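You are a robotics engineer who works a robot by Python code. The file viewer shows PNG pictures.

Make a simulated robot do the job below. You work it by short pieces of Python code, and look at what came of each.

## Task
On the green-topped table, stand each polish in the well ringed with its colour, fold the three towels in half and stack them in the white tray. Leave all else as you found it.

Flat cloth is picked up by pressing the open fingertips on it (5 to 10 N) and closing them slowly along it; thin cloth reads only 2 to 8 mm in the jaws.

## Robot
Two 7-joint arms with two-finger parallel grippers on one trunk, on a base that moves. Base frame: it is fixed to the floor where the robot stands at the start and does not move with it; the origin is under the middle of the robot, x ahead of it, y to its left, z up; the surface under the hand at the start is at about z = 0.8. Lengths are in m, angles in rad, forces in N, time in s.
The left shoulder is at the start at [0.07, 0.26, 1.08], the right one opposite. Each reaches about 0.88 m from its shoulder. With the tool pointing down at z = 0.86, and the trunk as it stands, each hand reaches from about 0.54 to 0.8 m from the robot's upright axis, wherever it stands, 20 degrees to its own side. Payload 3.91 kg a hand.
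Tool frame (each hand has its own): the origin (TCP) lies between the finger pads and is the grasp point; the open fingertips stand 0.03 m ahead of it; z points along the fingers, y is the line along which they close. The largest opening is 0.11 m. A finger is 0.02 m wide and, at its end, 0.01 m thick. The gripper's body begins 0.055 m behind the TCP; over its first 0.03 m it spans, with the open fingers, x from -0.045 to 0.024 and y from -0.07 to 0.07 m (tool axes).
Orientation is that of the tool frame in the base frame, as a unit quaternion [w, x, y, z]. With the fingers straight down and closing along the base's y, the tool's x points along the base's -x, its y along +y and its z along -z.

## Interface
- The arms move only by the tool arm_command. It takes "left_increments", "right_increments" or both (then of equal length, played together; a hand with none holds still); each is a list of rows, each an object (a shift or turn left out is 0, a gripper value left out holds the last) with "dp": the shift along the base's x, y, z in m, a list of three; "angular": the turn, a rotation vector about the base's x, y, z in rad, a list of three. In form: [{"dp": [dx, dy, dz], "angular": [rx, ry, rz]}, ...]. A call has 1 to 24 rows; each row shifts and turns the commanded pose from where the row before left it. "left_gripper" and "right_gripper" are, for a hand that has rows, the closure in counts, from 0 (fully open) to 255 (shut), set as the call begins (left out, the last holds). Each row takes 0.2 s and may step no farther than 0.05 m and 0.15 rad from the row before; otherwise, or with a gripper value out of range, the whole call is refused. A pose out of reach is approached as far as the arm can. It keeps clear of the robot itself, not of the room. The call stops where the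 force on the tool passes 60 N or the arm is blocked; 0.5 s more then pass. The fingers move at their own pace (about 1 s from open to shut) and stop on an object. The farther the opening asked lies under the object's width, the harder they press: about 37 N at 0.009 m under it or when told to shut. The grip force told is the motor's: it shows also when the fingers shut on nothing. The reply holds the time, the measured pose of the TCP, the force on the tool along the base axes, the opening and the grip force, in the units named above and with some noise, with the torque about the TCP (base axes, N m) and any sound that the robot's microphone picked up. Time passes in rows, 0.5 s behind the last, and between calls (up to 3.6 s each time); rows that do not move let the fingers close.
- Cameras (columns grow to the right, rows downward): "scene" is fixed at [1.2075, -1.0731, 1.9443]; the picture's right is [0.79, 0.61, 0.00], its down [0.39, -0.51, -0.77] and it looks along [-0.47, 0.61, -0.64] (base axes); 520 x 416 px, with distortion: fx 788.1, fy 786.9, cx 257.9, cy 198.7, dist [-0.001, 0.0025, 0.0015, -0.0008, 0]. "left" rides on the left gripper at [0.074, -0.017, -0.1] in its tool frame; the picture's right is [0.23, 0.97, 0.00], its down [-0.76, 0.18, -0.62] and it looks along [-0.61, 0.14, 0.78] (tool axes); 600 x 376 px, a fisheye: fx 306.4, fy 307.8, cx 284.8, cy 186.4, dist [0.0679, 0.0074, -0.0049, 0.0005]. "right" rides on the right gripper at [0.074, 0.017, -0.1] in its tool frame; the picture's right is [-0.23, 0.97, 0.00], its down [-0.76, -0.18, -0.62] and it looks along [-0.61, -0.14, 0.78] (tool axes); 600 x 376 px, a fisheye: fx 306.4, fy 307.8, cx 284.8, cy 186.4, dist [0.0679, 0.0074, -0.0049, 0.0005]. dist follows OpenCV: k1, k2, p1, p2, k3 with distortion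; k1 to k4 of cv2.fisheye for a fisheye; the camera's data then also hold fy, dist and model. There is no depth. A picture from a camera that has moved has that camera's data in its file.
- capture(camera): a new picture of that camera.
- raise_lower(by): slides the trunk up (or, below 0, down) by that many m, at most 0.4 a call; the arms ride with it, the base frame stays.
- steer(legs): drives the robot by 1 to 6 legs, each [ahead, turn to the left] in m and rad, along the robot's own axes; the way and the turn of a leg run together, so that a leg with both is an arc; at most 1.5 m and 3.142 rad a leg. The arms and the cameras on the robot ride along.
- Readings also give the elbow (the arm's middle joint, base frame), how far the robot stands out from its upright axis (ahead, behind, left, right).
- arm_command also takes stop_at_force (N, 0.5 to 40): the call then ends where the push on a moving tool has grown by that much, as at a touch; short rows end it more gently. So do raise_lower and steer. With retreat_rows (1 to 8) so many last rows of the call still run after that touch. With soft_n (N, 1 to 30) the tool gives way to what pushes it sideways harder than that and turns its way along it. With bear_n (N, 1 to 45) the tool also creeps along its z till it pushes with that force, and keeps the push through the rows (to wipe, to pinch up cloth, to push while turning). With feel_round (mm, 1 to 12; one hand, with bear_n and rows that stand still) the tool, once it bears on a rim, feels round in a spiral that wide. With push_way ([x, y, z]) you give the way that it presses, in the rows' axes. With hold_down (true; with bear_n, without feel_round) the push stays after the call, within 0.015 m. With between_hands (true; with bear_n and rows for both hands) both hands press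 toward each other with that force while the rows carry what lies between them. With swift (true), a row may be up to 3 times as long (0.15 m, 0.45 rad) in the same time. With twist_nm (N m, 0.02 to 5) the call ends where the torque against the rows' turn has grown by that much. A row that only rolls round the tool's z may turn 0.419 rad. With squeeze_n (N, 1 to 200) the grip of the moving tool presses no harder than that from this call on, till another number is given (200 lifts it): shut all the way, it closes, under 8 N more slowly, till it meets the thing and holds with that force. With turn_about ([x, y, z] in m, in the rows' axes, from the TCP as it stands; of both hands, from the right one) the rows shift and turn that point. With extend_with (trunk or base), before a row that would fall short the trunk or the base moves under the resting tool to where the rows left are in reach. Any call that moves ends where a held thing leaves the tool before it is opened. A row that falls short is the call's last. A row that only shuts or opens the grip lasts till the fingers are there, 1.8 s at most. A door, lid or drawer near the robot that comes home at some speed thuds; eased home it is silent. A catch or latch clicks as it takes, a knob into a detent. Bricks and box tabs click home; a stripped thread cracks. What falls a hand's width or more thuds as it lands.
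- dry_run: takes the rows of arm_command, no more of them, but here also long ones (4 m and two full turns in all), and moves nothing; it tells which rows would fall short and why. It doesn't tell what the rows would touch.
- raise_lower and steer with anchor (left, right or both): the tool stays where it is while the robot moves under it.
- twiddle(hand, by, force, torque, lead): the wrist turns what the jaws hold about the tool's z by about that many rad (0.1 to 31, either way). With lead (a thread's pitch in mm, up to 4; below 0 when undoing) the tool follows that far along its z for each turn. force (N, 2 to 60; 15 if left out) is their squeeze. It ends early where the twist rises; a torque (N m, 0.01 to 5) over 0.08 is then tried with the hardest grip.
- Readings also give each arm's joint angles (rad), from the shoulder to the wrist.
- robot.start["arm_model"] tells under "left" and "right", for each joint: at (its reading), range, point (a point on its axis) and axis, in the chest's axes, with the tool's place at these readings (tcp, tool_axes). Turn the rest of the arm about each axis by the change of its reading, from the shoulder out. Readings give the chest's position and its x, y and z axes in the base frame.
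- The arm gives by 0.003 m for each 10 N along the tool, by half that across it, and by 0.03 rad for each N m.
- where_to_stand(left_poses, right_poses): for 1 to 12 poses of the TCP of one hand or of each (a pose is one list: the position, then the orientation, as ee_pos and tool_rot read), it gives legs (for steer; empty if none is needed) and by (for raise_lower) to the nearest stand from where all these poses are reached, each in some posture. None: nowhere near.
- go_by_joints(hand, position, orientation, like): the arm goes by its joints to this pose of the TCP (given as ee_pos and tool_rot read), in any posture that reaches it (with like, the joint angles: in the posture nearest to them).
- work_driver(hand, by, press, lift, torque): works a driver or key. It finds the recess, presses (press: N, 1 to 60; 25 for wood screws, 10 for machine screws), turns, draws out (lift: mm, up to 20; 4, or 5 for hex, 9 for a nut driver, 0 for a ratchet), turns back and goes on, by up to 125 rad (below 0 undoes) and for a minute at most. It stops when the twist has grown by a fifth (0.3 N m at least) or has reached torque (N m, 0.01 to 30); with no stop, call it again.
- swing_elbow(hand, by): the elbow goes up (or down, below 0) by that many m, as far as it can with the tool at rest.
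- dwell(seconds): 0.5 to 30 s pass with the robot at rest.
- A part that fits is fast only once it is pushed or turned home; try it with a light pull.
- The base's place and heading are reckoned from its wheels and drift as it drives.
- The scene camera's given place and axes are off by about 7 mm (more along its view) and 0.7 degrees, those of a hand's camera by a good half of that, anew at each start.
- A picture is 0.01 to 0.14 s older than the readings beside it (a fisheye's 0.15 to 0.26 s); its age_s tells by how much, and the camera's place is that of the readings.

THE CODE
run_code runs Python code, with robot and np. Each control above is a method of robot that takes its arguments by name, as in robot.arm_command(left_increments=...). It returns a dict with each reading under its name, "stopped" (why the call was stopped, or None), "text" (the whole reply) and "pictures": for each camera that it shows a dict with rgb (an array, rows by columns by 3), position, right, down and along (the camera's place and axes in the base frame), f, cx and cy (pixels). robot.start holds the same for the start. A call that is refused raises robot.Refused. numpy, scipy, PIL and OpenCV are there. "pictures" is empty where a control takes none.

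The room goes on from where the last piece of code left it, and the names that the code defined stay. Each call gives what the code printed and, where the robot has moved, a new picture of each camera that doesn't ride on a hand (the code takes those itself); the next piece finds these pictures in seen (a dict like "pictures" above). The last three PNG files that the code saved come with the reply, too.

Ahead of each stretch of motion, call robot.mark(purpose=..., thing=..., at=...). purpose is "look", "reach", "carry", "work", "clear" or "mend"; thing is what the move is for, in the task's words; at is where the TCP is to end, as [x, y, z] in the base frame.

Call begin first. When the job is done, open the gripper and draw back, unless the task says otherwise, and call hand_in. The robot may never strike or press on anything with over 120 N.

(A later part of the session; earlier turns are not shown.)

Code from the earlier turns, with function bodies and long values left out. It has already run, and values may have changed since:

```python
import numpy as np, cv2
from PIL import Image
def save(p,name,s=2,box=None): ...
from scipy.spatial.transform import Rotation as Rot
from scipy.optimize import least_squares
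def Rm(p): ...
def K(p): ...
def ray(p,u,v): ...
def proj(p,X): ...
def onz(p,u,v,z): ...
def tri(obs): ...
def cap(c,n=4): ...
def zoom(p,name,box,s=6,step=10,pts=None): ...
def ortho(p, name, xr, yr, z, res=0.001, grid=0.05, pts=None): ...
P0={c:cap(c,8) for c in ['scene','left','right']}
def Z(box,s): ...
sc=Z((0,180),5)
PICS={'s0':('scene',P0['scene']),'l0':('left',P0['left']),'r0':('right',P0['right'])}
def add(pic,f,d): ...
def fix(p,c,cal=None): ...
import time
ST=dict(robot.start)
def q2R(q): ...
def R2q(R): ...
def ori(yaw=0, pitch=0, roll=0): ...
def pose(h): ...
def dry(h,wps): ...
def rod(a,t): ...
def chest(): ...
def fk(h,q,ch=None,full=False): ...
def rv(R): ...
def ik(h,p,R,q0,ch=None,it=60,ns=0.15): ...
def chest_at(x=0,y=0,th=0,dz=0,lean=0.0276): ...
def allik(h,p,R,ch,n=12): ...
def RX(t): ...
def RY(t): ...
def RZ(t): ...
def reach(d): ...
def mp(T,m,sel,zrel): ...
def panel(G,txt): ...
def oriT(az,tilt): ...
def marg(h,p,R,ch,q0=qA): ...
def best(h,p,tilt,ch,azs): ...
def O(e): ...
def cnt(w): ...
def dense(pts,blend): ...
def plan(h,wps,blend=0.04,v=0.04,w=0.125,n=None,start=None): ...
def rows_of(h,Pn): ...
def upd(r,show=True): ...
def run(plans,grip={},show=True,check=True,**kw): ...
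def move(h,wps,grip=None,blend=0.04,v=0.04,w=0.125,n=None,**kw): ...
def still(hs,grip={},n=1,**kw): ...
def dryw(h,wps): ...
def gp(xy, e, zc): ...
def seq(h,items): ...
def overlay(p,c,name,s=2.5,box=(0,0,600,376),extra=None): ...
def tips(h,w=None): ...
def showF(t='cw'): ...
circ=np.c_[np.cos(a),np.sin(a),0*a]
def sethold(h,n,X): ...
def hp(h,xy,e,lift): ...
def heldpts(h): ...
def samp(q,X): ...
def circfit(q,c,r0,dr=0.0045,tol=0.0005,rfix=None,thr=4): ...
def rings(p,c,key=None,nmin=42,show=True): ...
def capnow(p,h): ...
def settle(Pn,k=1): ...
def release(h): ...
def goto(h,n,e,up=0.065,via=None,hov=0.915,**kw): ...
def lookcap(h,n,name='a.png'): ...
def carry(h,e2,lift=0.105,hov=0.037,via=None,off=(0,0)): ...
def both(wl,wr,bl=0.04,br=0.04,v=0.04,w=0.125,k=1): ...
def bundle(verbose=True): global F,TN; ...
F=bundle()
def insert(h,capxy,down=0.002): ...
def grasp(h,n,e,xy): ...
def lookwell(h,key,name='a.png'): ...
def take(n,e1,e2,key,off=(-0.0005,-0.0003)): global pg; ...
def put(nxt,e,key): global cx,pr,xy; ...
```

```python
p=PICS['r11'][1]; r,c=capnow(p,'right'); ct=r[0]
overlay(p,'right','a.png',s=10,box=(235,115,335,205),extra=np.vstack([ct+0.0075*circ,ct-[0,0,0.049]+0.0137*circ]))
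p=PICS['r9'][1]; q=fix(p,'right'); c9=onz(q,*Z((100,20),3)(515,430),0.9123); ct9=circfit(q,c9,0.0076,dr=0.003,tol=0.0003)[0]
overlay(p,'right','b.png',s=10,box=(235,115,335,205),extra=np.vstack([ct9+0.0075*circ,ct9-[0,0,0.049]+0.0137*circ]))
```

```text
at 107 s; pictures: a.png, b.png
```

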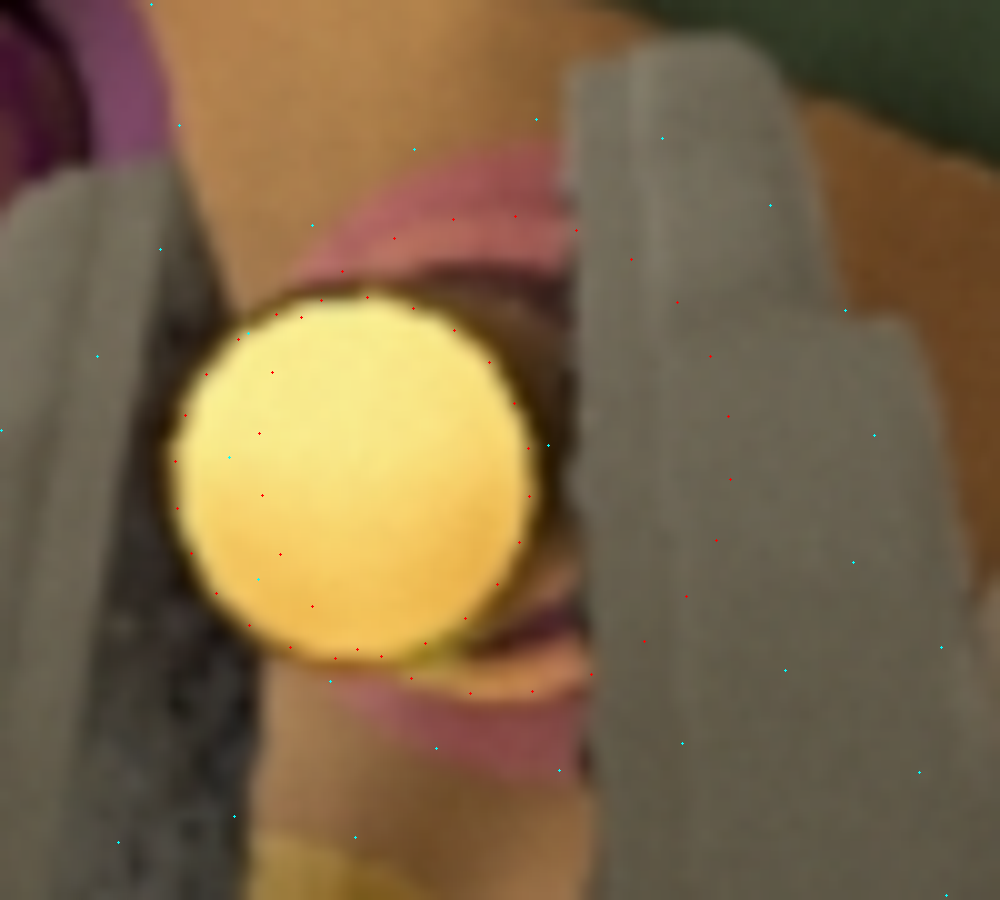

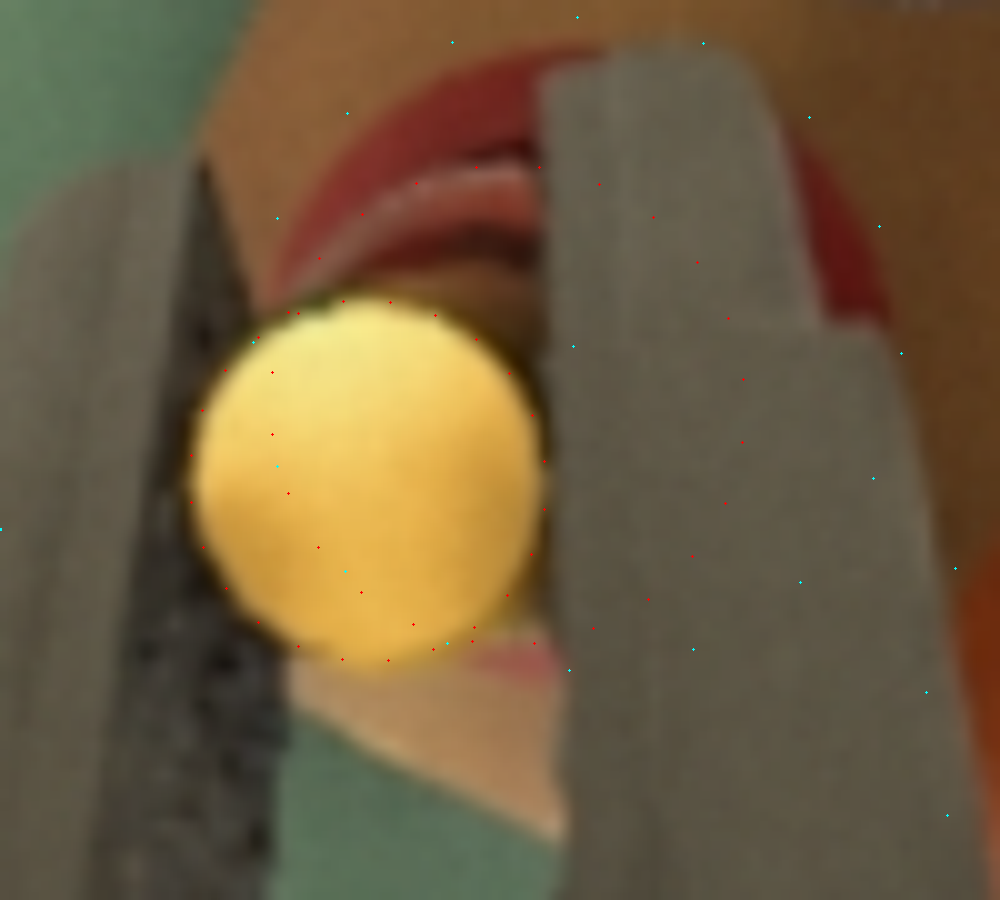

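```python
put('green',(60,30,-180),'r12')
```

```text
lift at end 0.006 xy err [ 0.7 -0.1] F [0.2, -0.8, 3.8] None
r p [0.6885, -0.1763, 0.8797] F [-0.1, 0.0, 0.2] w 0.0382 gf 0.1 q [ 1.76  0.46 -1.82  1.48 -0.93 -0.1  -1.1 ] aerr 0.007
t 110.0 stopped None {'left_mean force': [-0.04, -0.1, 0.02], 'right_mean force': [0.11, -0.11, 0.01], "right joints allow a turn about the tool's z of": [4.363, -2.094]}
r p [0.6207, 0.0617, 0.9225] F [-0.1, 0.0, 0.5] w 0.041 gf 0.2 q [ 1.82 -0.01 -1.77  1.25 -0.97  0.17 -1.25] aerr 0.012
t 113.4 stopped None {"right joints allow a turn about the tool's z of": [4.538, -2.269]}
green cap fit [-1.  0.  0.] 7.58 59
at 113 s; pictures: scene, a.png
```

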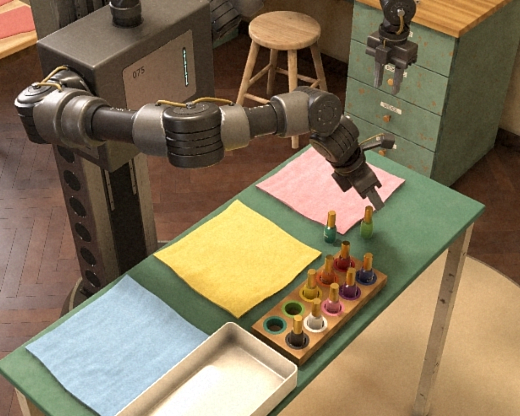

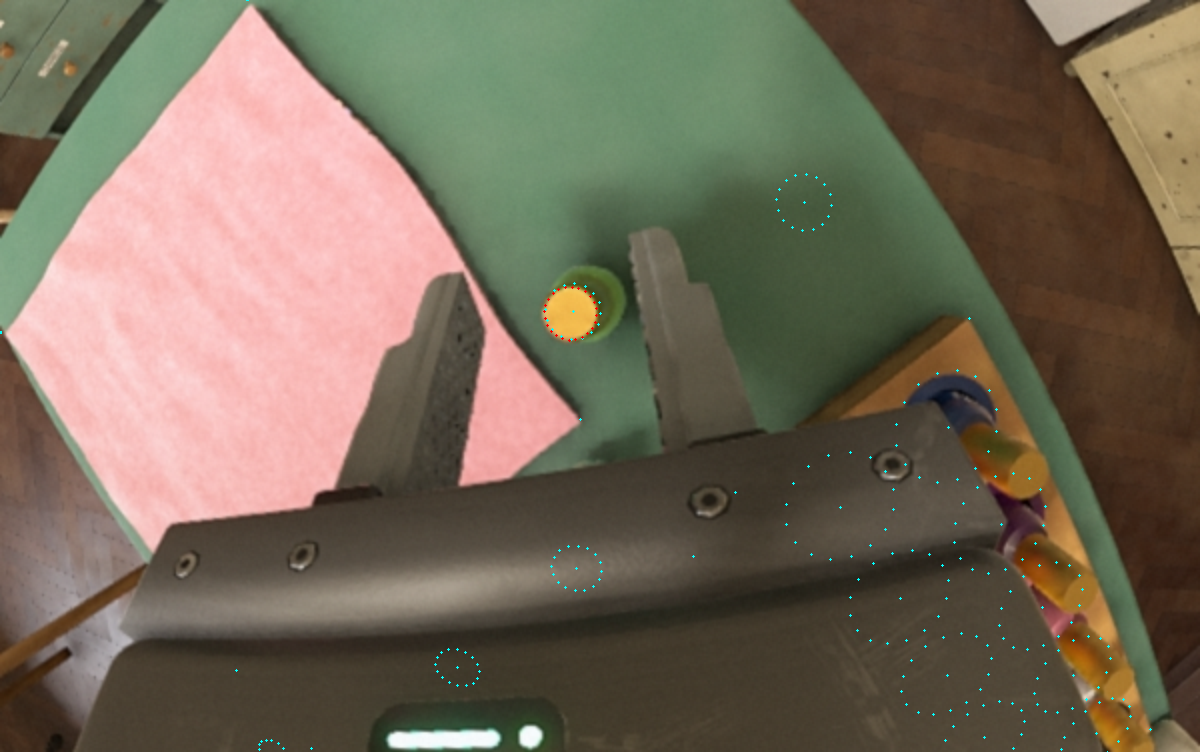

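```python
cx=take('green',(60,30,-180),(30,30,-180),'r13',off=(-0.001,-0.0003))
```

```text
r p [0.6198, 0.0605, 0.874] F [-0.5, -1.1, 3.5] w 0.0181 gf 17.3 q [ 1.74  0.   -1.8   1.28 -0.91  0.08 -1.26] aerr 0.005
t 116.4 stopped None {'left_mean force': [0.06, 0.05, -0.19], 'right_mean force': [-0.08, -0.47, 1.59], "right joints allow a turn about the tool's z of": [4.538, -2.094]}
held cap off [0.1 0.6 0. ] 65
[ 7.328 -0.517  2.059]
r p [0.6309, -0.2265, 0.9091] F [0.3, 0.2, -0.4] w 0.0158 gf 18.6 q [ 1.85  0.61 -1.79  1.73 -1.08 -0.09 -0.98] aerr 0.008
t 119.4 stopped None {"right joints allow a turn about the tool's z of": [4.014, -2.094]}
[('orange', [-0.8, -1.0], 49), ('white', [-0.9, -0.4], 65), ('teal', [-0.9, -0.5], 60), ('green', [-0.7, -0.6], 33), ('pink', [-0.9, -0.5], 59), ('yellow', [-0.6, -0.3], 53), ('black', [-0.9, -0.6], 59)]
ring offset [-0.8 -0.5  0. ] cap in hand moved [ 0.7 -0.3  0. ] 70 cap-well [ 1.4 -0.1]
at 119 s; pictures: scene, a.png
```

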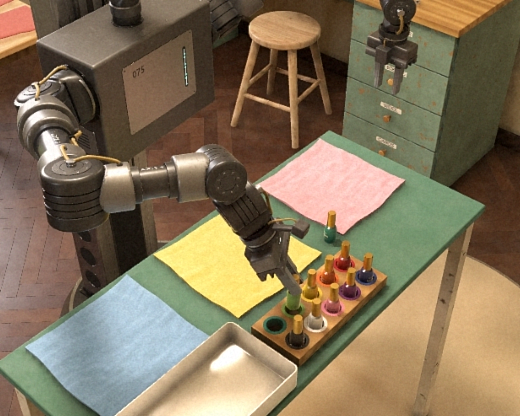

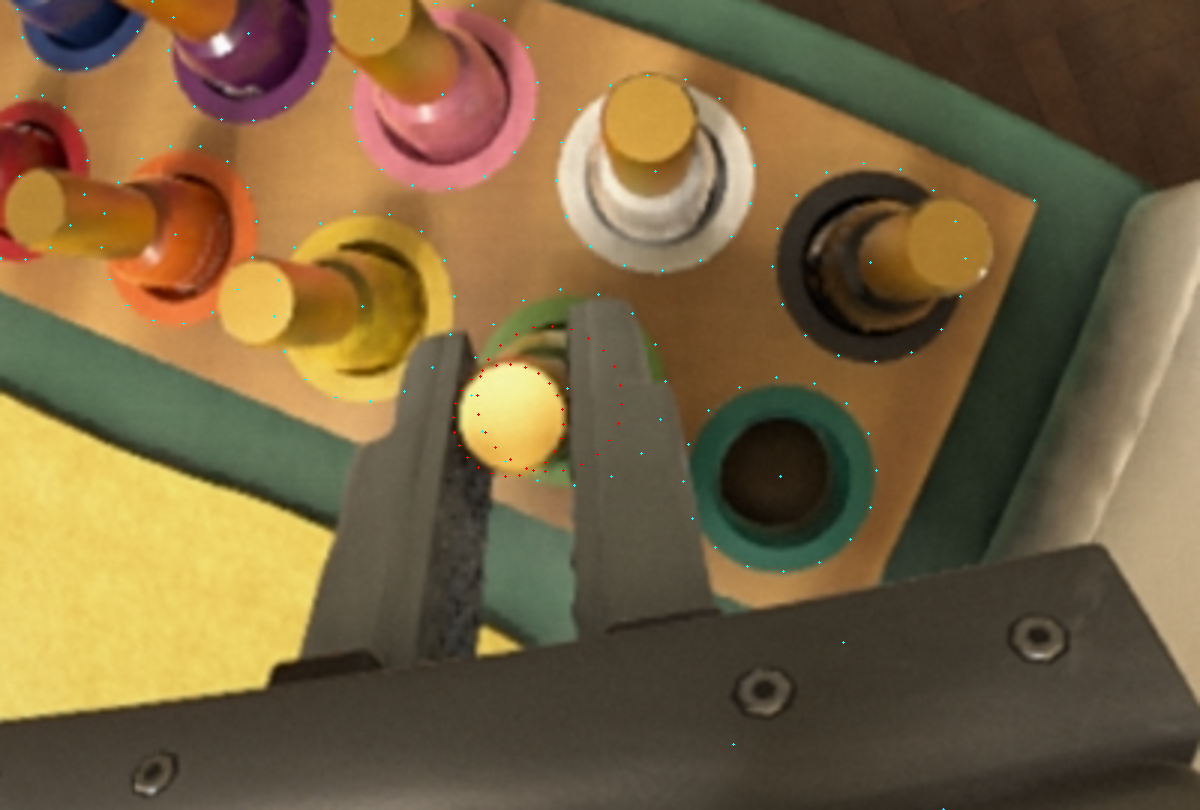

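```python
cx=cx-[0.0006,0.0003,0]; put('teal',(55,30,-180),'r14')
```

```text
lift at end 0.008 xy err [0.1 0. ] F [0.6, -0.3, -0.2] stopped in row 7 (right hand):
r p [0.6295, -0.2266, 0.8823] F [0.3, -0.1, 0.4] w 0.0379 gf 0.1 q [ 1.79  0.63 -1.79  1.74 -1.03 -0.15 -0.99] aerr 0.006
t 122.9 stopped None {'left_mean force': [0.16, 0.09, 0.05], 'right_mean force': [0.3, -0.06, -0.01], "right joints allow a turn about the tool's z of": [4.189, -2.094]}
r p [0.567, 0.0006, 0.9262] F [0.1, -0.2, 0.3] w 0.0409 gf 0.1 q [ 1.84  0.2  -1.71  1.68 -1.03 -0.02 -1.01] aerr 0.005
t 125.9 stopped None {"right joints allow a turn about the tool's z of": [4.189, -2.094]}
teal cap fit [-1.9 -0.6  0. ] 7.6 62
at 126 s; pictures: scene, a.png
```

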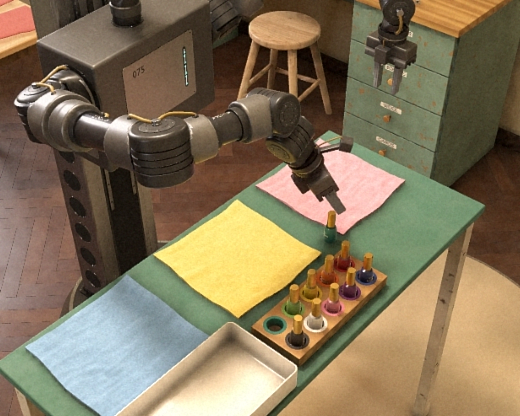

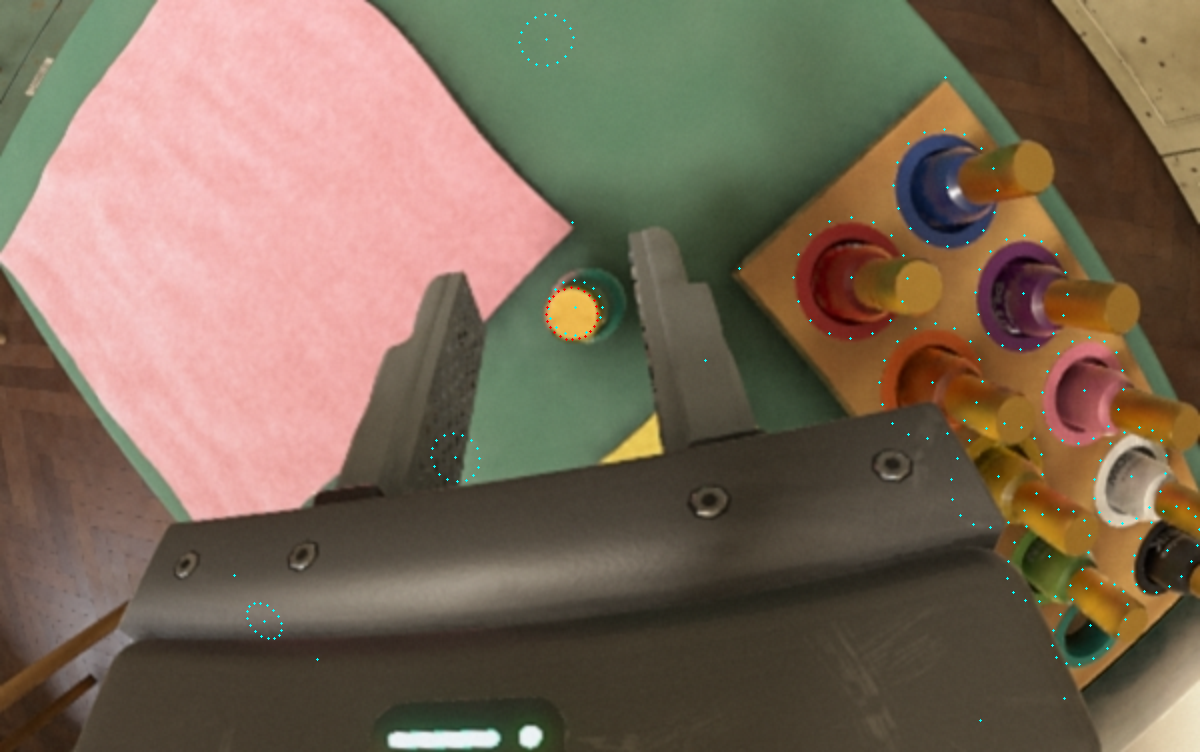

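```python
cx=take('teal',(55,30,-180),(28,30,-180),'r15',off=(-0.0013,-0.0003))
```

```text
r p [0.5672, -0.0003, 0.8735] F [-0.3, 0.2, 2.1] w 0.0182 gf 17.2 q [ 1.74  0.2  -1.75  1.68 -0.99 -0.12 -1.04] aerr 0.005
t 128.9 stopped None {'left_mean force': [0.3, 0.18, -0.03], 'right_mean force': [0.09, -0.07, 1.15], "right joints allow a turn about the tool's z of": [4.189, -2.094]}
held cap off [ 0.3 -0.4  0. ] 68
[ 6.024 -0.625  0.71 ]
r p [0.6277, -0.2797, 0.9095] F [0.3, 0.1, 0.3] w 0.016 gf 18.0 q [ 1.85  0.74 -1.77  1.75 -1.08 -0.08 -1.05] aerr 0.005
t 132.2 stopped None {"right joints allow a turn about the tool's z of": [4.189, -1.92]}
[('white', [-1.6, 0.1], 60), ('teal', [-1.6, -0.1], 32), ('green', [-1.4, -0.1], 49), ('yellow', [-1.3, 0.5], 51), ('black', [-1.4, -0.0], 65)]
ring offset [-1.4  0.   0. ] cap in hand moved [ 0.5 -0.5  0. ] 72 cap-well [ 0.3 -0.9]
at 132 s; pictures: scene, a.png
```

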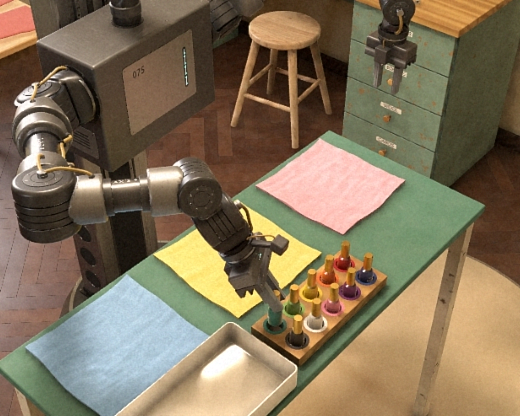

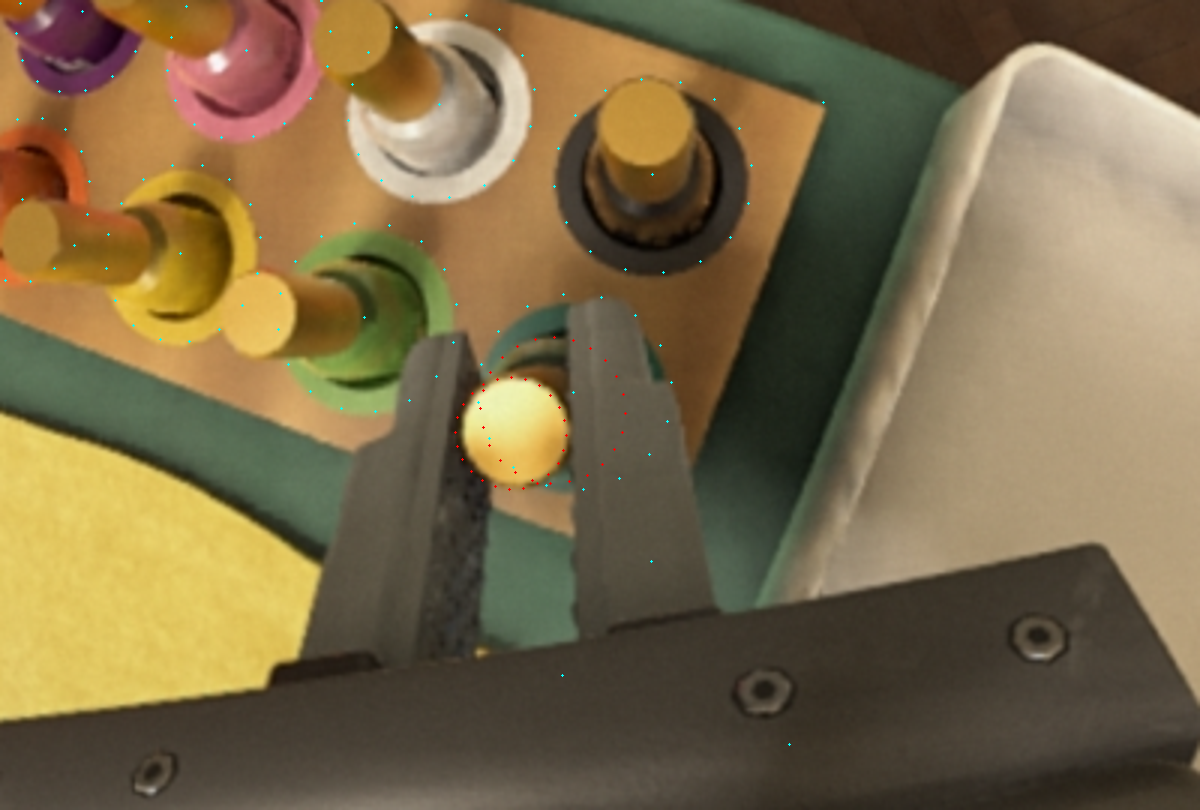

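```python
put(None,None,'r16')
pr=cap('right',4); PICS['r16']=('right',pr)
zoom(PICS['r3'][1],'a.png',(380,0,600,376),4)
zoom(PICS['r5'][1],'b.png',(360,80,600,376),4)
zoom(pr,'c.png',(330,0,600,376),4)
```

```text
lift at end 0.0085 xy err [-0.4  0.1] F [0.0, -0.1, -0.4] stopped in row 7 (right hand):
r p [0.6268, -0.2785, 0.8822] F [0.2, -0.3, 0.3] w 0.0379 gf 0.0 q [ 1.79  0.74 -1.78  1.75 -1.05 -0.13 -1.05] aerr 0.005
t 135.0 stopped None {'left_mean force': [0.25, 0.17, 0.1], 'right_mean force': [0.1, -0.17, 0.08], "right joints allow a turn about the tool's z of": [4.189, -1.92]}
at 135 s; pictures: scene, a.png, b.png, c.png
```

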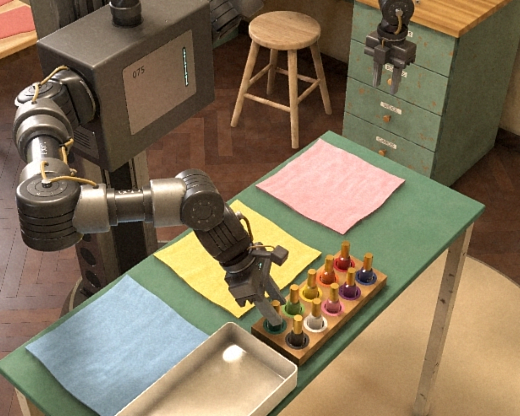

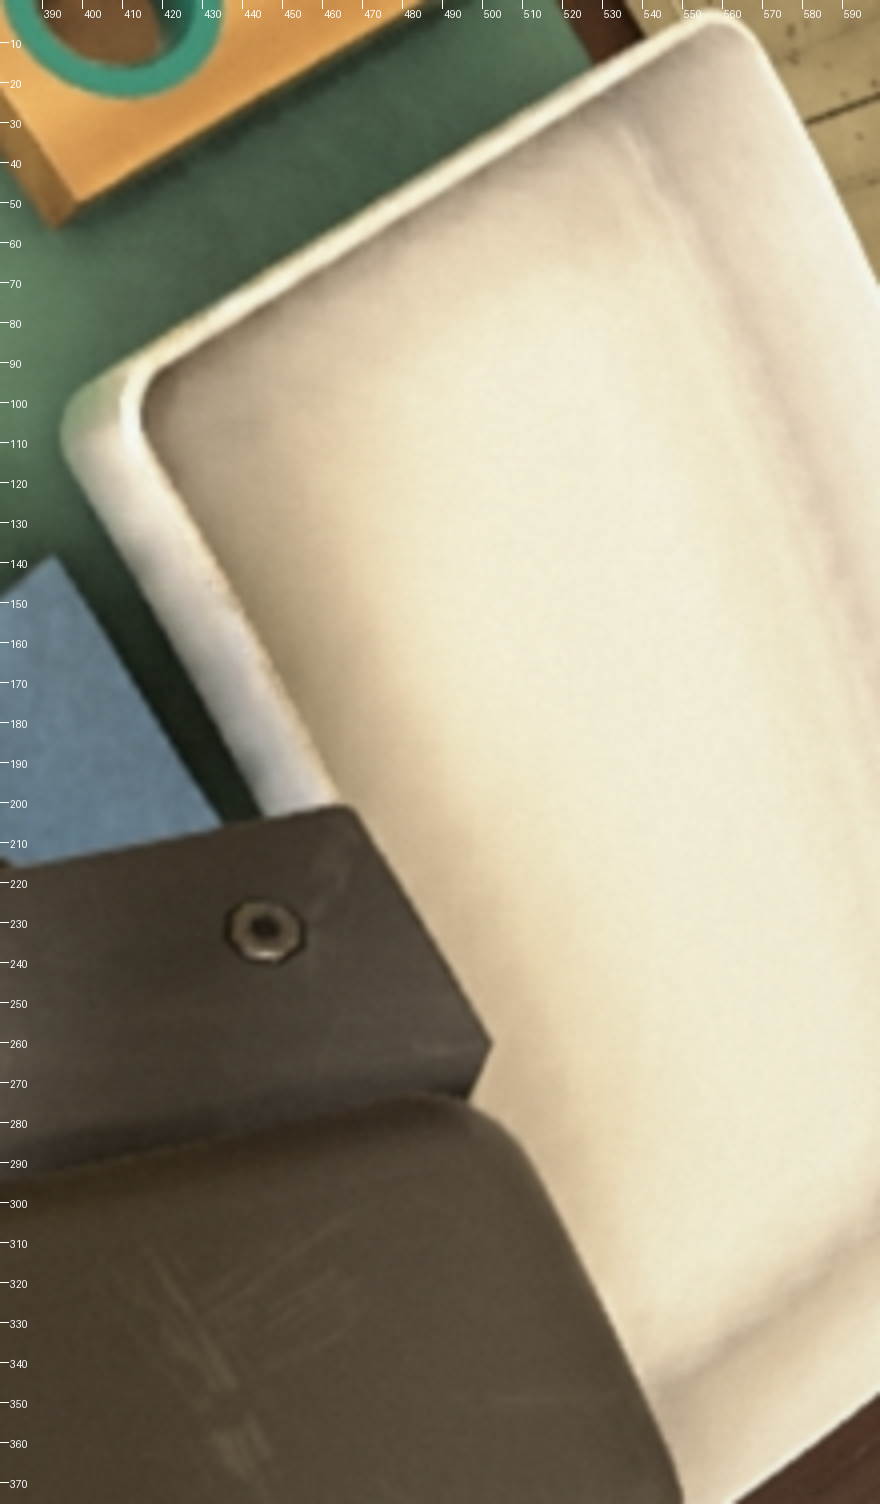

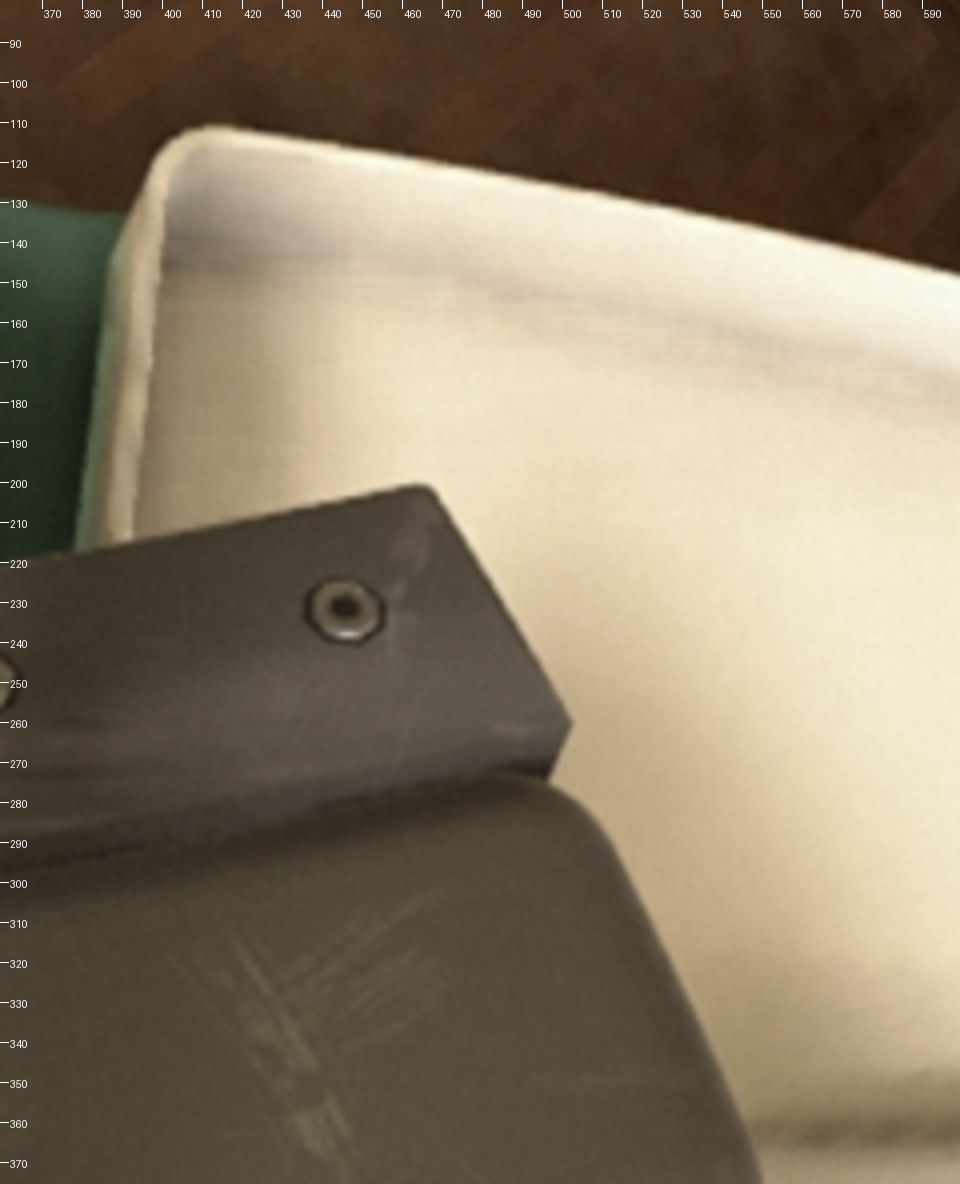

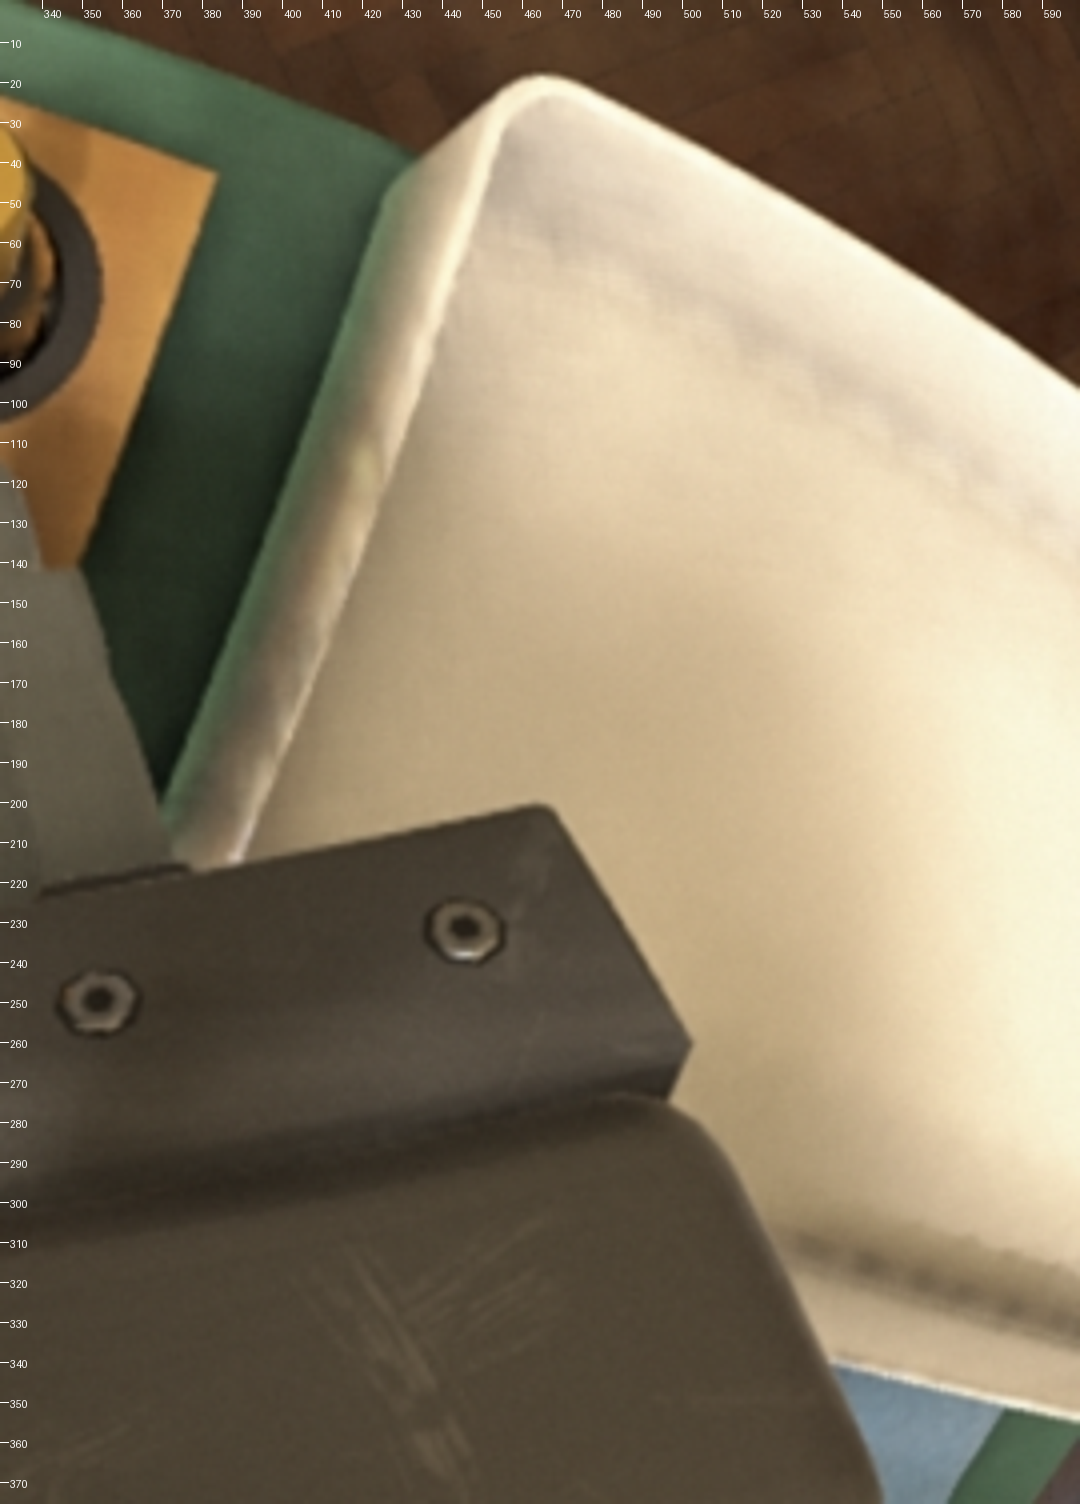

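```python
E=[]
def ae(key,f,side,pts,inner=0):
    c,p=PICS[key]; q=fix(p,c)
    for t in pts: E.append((q,f(*t),side,inner))
f=Z((380,0),4); ae('r3',f,'F',[(790,85),(878,285)]); ae('r3',f,'R',[(735,1503),(878,1393)]); ae('r3',f,'L',[(300,282),(450,188),(600,92)],1); ae('r3',f,'N',[(150,450),(235,595),(345,800)],1)
f=Z((360,80),4); ae('r5',f,'F',[(400,153),(700,213),(958,274)]); ae('r5',f,'L',[(157,300),(133,535)],1)
f=Z((330,0),4); ae('r16',f,'F',[(700,148),(900,262),(1078,389)]); ae('r16',f,'N',[(835,1363),(1078,1424)]); ae('r16',f,'L',[(465,250),(330,630),(243,860)],1)
ae('s0',sc,'N',[(1050,778),(800,985),(575,1178)]); ae('s0',sc,'L',[(1250,765),(1450,900)])
def rs(x):
    cx_,cy_,th,a,b,z,wt=x; r=[]
    for q,uv,s,inn in E:
        X=onz(q,*uv,z); l=Rot.from_euler('z',-th).apply(X-[cx_,cy_,0])
        r.append({'F':l[0]-a,'N':-l[0]-a,'L':l[1]-b,'R':-l[1]-b}[s]+inn*wt)
    return np.r_[r,(wt-0.003)*0.5]
s=least_squares(rs,[0.65,-0.49,-0.06,0.08,0.15,0.85,0.003]); TR=s.x; print(TR.round(4).tolist(),np.degrees(TR[2]),(s.fun*1000).round(1))
# floor map from the pictures
ims=[]
for k in ['r1','r3','r6','r0']:
    c,p=PICS[k]; ims.append(ortho(fix(p,c),None,(-1.0,1.0),(-1.6,1.0),0.0,0.004))
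    ortho(fix(p,c),'t.png',(-1.0,1.0),(-1.6,1.0),0.0,0.004,grid=0.2); ims[-1]=np.array(Image.open('t.png'))
Image.fromarray(np.vstack([np.hstack(ims[:2]),np.hstack(ims[2:])])).save('a.png')
ortho(fix(P0['scene'],'scene'),'b.png',(-1.4,1.0),(-1.0,1.8),0.0,0.003,grid=0.2)
import os; os.remove('t.png')
```

```text
[0.6464, -0.4996, -0.0572, 0.0822, 0.1595, 0.85, 0.0025] -3.277028116329442 [ 1.7 -0.5  0.1 -0.1  0.  -0.3 -0.3  0.5  0.3 -0.1  1.4  0.8  0.4  0.1 -0.  -1.2 -0.8 -1.7  0.1  1.3 -0.2  0.4 -0.3 -0.8  0.  -1.3  0.2  0.4 -0.2]
at 135 s; pictures: a.png, b.png
```

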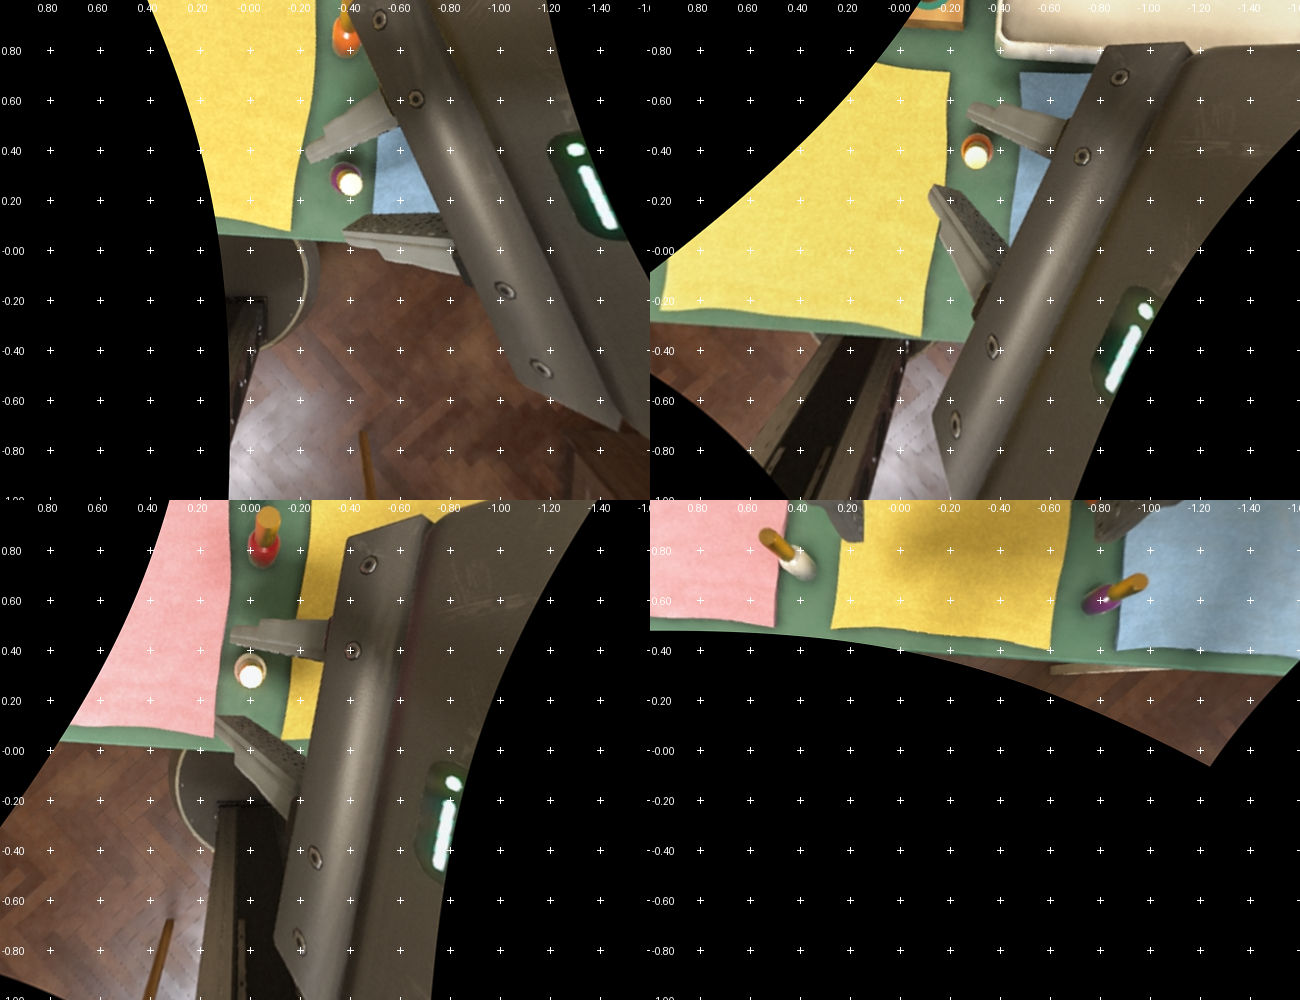

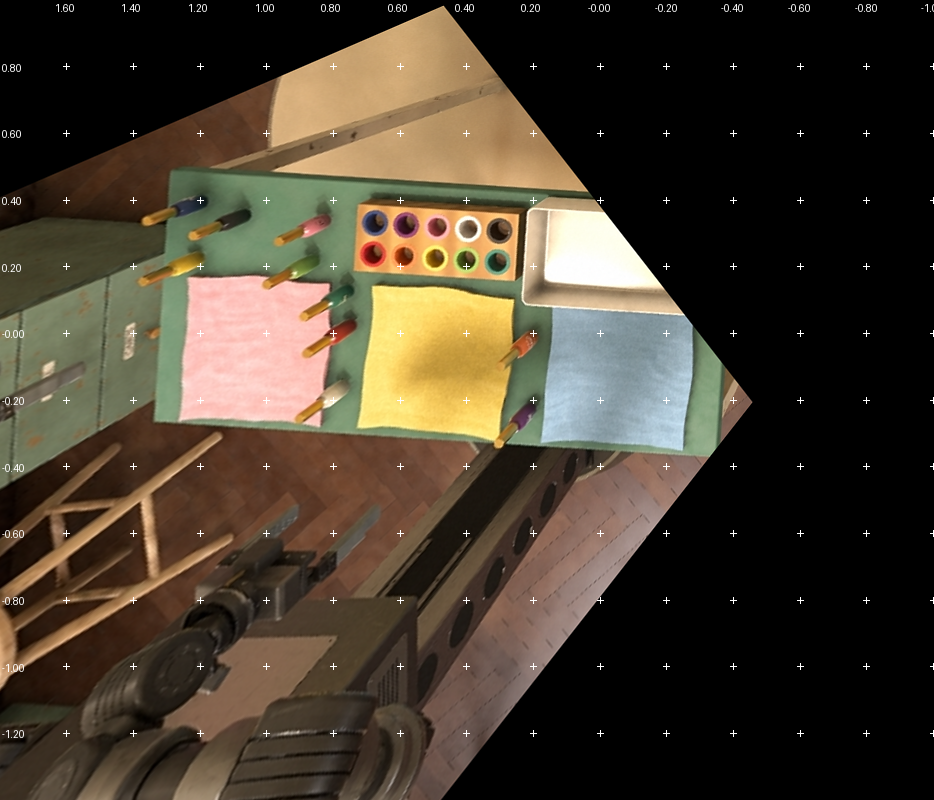

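```python
TOW={}
for k,n in [('p','pink'),('y','yellow'),('b','blue')]:
    c={s:F['t_'+k+s][:2] for s in ['NL','NR','FL','FR']}; L=(c['NL']+c['FL'])/2; R=(c['NR']+c['FR'])/2
    d=(L-R)/np.linalg.norm(L-R); TOW[n]=(L,R,np.degrees(np.arctan2(d[1],d[0]))-90); print(n,L,R,TOW[n][2],np.linalg.norm(L-R))
def pair(c,ang,half=0.087):
    d=np.array([-np.sin(np.radians(ang)),np.cos(np.radians(ang))]); return c+half*d,c-half*d
def trayxy(u): return TR[:2]+u*np.array([np.cos(TR[2]),np.sin(TR[2])])
TA=np.degrees(TR[2])
qL=np.array([1.6,0.4,-2.0,1.4,-1.1,0.2,1.0]); qR=qL.copy()
def m2(c,ang,zs,ch,spins=(-90,-270)):
    L,R=pair(c,ang); out=[]
    for h,xy_,sp in [('left',L,spins[0]),('right',R,spins[1])]:
        for z in zs:
            q,e,m=ik(h,np.r_[xy_,z],O((ang,0,sp)),qL,ch,36); out.append(m if e<0.001 else -e)
    return min(out)
def evalstand(bx,by,dz,ths):
    res={}
    for n in ['blue','tray','yellow','pink']:
        bb=[]
        for th in ths[n]:
            ch=chest_at(bx,by,th,dz)
            if n=='tray': m=min(m2(trayxy(0.045),TA,[0.84],ch),m2(trayxy(-0.08),TA,[0.96],ch))
            else: m=m2((TOW[n][0]+TOW[n][1])/2,TOW[n][2],[0.83,0.98],ch)
            bb.append((round(m,2),th))
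        res[n]=bb
    return res
t=time.time()
ths={'blue':[-10,-20,-30],'tray':[-10,-20,-30],'yellow':[10,20,30],'pink':[35,45,55]}
for bx,by in [(0.06,-0.32),(0.1,-0.28),(0.1,-0.34)]:
    for dz in [0.12,0.2,0.27]:
        print(bx,by,dz,evalstand(bx,by,dz,ths))
print(time.time()-t)
```

```text
pink [0.472 0.29 ] [0.462 0.04 ] -2.496160751737264 0.2503271116127734
yellow [ 0.459 -0.031] [ 0.435 -0.28 ] -5.56510196661074 0.2496805438162202
blue [ 0.435 -0.349] [ 0.419 -0.598] -3.643423907539386 0.24897169326737126
0.06 -0.32 0.12 {'blue': [(0.24, -10), (0.22, -20), (0.07, -30)], 'tray': [(0.2, -10), (np.float64(-0.03), -20), (np.float64(-0.09), -30)], 'yellow': [(0.21, 10), (0.36, 20), (0.22, 30)], 'pink': [(np.float64(-0.05), 35), (np.float64(-0.0), 45), (np.float64(-0.04), 55)]}
0.06 -0.32 0.2 {'blue': [(0.3, -10), (0.29, -20), (0.14, -30)], 'tray': [(0.02, -10), (np.float64(-0.05), -20), (np.float64(-0.09), -30)], 'yellow': [(0.21, 10), (0.34, 20), (0.28, 30)], 'pink': [(np.float64(-0.06), 35), (np.float64(-0.03), 45), (np.float64(-0.06), 55)]}
0.06 -0.32 0.27 {'blue': [(0.38, -10), (0.39, -20), (0.26, -30)], 'tray': [(np.float64(-0.04), -10), (np.float64(-0.07), -20), (np.float64(-0.13), -30)], 'yellow': [(0.2, 10), (0.35, 20), (0.36, 30)], 'pink': [(np.float64(-0.07), 35), (np.float64(-0.05), 45), (np.float64(-0.08), 55)]}
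0.1 -0.28 0.12 {'blue': [(0.07, -10), (0.25, -20), (0.1, -30)], 'tray': [(0.17, -10), (0.17, -20), (np.float64(-0.04), -30)], 'yellow': [(0.16, 10), (0.2, 20), (0.02, 30)], 'pink': [(0.0, 35), (0.26, 45), (0.11, 55)]}
0.1 -0.28 0.2 {'blue': [(0.13, -10), (0.32, -20), (0.17, -30)], 'tray': [(0.07, -10), (np.float64(-0.01), -20), (np.float64(-0.08), -30)], 'yellow': [(0.23, 10), (0.26, 20), (0.08, 30)], 'pink': [(np.float64(-0.03), 35), (0.23, 45), (np.float64(-0.02), 55)]}
0.1 -0.28 0.27 {'blue': [(0.25, -10), (0.37, -20), (0.29, -30)], 'tray': [(np.float64(-0.02), -10), (np.float64(-0.04), -20), (np.float64(-0.09), -30)], 'yellow': [(0.23, 10), (0.33, 20), (0.2, 30)], 'pink': [(np.float64(-0.04), 35), (0.0, 45), (np.float64(-0.04), 55)]}
0.1 -0.34 0.12 {'blue': [(0.11, -10), (0.07, -20), (np.float64(-0.05), -30)], 'tray': [(0.35, -10), (0.07, -20), (np.float64(-0.06), -30)], 'yellow': [(0.12, 10), (0.26, 20), (0.17, 30)], 'pink': [(np.float64(-0.06), 35), (0.07, 45), (np.float64(-0.02), 55)]}
0.1 -0.34 0.2 {'blue': [(0.17, -10), (0.14, -20), (0.0, -30)], 'tray': [(0.32, -10), (0.13, -20), (np.float64(-0.04), -30)], 'yellow': [(0.12, 10), (0.26, 20), (0.21, 30)], 'pink': [(np.float64(-0.08), 35), (np.float64(-0.01), 45), (np.float64(-0.04), 55)]}
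0.1 -0.34 0.27 {'blue': [(0.28, -10), (0.26, -20), (0.13, -30)], 'tray': [(0.19, -10), (np.float64(-0.05), -20), (np.float64(-0.09), -30)], 'yellow': [(0.11, 10), (0.25, 20), (0.3, 30)], 'pink': [(np.float64(-0.1), 35), (np.float64(-0.04), 45), (np.float64(-0.07), 55)]}
2.830859422683716
at 135 s; pictures: none, as the robot has not moved
```

```python
ths={'blue':[-9,-13,-17],'tray':[-9,-13,-17],'yellow':[15,20],'pink':[42,46,50]}
out=[]
for bx in [0.085,0.1,0.115]:
  for by in [-0.29,-0.305,-0.32]:
    for dz in [0.1,0.14,0.18]:
        r=evalstand(bx,by,dz,ths); bt=max((min(a[0],b[0]),a[1]) for a,b in zip(r['blue'],r['tray']))
        out.append((round(float(min(bt[0],max(r['yellow'])[0],max(r['pink'])[0])),2),bx,by,dz,bt,max(r['yellow']),max(r['pink'])))
for o in sorted(out,reverse=True)[:10]: print(o)
L,R=pair((TOW['blue'][0]+TOW['blue'][1])/2,TOW['blue'][2]); L2,R2=pair(trayxy(0.045),TA)
print(robot.where_to_stand(left_poses=[list(L)+[0.83]+R2q(O((TA,0,-90))),list(L2)+[0.84]+R2q(O((TA,0,-90)))],right_poses=[list(R)+[0.83]+R2q(O((TA,0,-270))),list(R2)+[0.84]+R2q(O((TA,0,-270)))]))
```

```text
(0.23, 0.085, -0.29, 0.1, (0.23, -17), (0.29, 15), (0.28, 46))
(0.22, 0.1, -0.29, 0.18, (0.22, -17), (0.28, 15), (0.24, 46))
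(0.22, 0.1, -0.29, 0.14, (0.22, -17), (0.25, 15), (0.27, 50))
(0.22, 0.1, -0.305, 0.14, (0.23, -17), (0.29, 20), (0.22, 50))
(0.21, 0.1, -0.29, 0.1, (0.21, -17), (0.23, 15), (0.31, 50))
(0.21, 0.1, -0.305, 0.1, (0.21, -17), (0.27, 20), (0.27, 50))
(0.21, 0.085, -0.29, 0.18, (0.21, -13), (0.32, 15), (0.26, 46))
(0.2, 0.115, -0.305, 0.18, (0.2, -17), (0.29, 20), (0.24, 50))
(0.2, 0.085, -0.29, 0.14, (0.2, -13), (0.31, 15), (0.27, 46))
(0.2, 0.085, -0.305, 0.14, (0.2, -13), (0.32, 20), (0.23, 46))
{'stopped': None, 'text': 'legs: [[0.0, -0.785], [0.3182, 0.0], [0.0, 0.262]]\nby: 0.0', 'legs': [[0.0, -0.785], [0.3182, 0.0], [0.0, 0.262]], 'by': 0.0, 'pictures': {}}
at 135 s; pictures: scene
```

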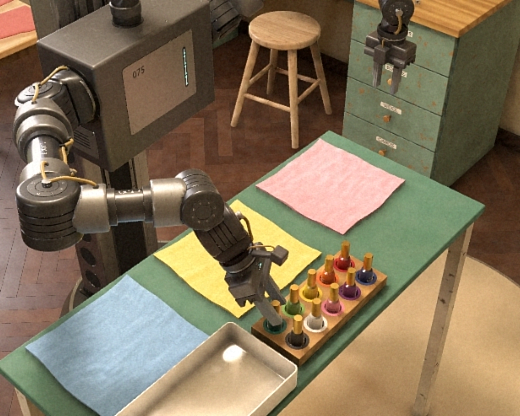

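```python
p=pose('right')[0]
robot.mark(purpose='clear',thing='teal polish',at=(p+[0,0,0.14]).tolist())
upd(robot.raise_lower(by=0.14))
assert pose('right')[0][2]>1.0
robot.mark(purpose='reach',thing='blue towel',at=[0.42,-0.56,0.83])
x,y,th=ST['robot x, y, heading']; d=np.array([0.095-x,-0.30-y]); a=np.arctan2(d[1],d[0])
legs=[[0,float(a-th)],[float(np.linalg.norm(d)),0],[0,float(np.radians(-15)-a)]]; print(legs)
TH0=th
r=upd(robot.steer(legs=legs)); print(r['text'])
```

```text
l p [0.4637, 0.3839, 1.1218] F [0.1, 0.0, 0.2] w 0.0382 gf 0.0 q [ 2.43  0.89 -2.34  1.92 -1.34  0.47  0.82] aerr 0.004
r p [0.6268, -0.2785, 1.0213] F [0.2, 0.0, 0.2] w 0.0379 gf 0.0 q [ 1.79  0.73 -1.78  1.76 -1.05 -0.13 -1.04] aerr 0.005
t 137.3 stopped None 
[[0, -1.2546175610600347], [0.3132325813193768, 0], [0, 0.9948181732608854]]
l p [0.6521, -0.0404, 1.1215] F [0.1, 0.1, -0.1] w 0.0382 gf 0.2 q [ 2.43  0.82 -2.29  1.94 -1.34  0.5   0.92] aerr 0.256
r p [0.6431, -0.7221, 1.0215] F [0.0, 0.0, 0.5] w 0.0379 gf 0.1 q [ 1.78  0.8  -1.78  1.74 -1.02 -0.1  -1.12] aerr 0.251
t 145.5 stopped None 
t: 145.5
left_ee_pos: [0.6521, -0.0404, 1.1215]
left_tool_rot: [0.001, 0.807, 0.59, -0.001]
left_contact_force: [0.1, 0.1, -0.1]
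left_torque: [-0.01, 0.0, 0.0]
left_grip_width: 0.0382
left_gripper_force: 0.2
left_joint angles: [2.431, 0.824, -2.293, 1.944, -1.339, 0.496, 0.915]
left_elbow: [0.491, 0.142, 1.412]
right_ee_pos: [0.6431, -0.7221, 1.0215]
right_tool_rot: [-0.029, 0.96, 0.115, 0.255]
right_contact_force: [0.0, 0.0, 0.5]
right_torque: [0.0, 0.04, 0.0]
right_grip_width: 0.0379
right_gripper_force: 0.1
right_joint angles: [1.782, 0.796, -1.784, 1.738, -1.019, -0.098, -1.121]
right_elbow: [0.318, -0.8779, 1.2711]
trunk travel left (down, up): [-0.727, 0.213]
robot x, y, heading: [0.1039, -0.2935, -0.252]
stands out: [0.66, 0.28, 0.6, 0.58]
chest position: [0.1048, -0.297, 1.2171]
chest axes: [[0.9682, -0.2502, 0.0], [0.2502, 0.9682, -0.0004], [0.0001, 0.0004, 1.0]]
at 145 s; pictures: scene
```

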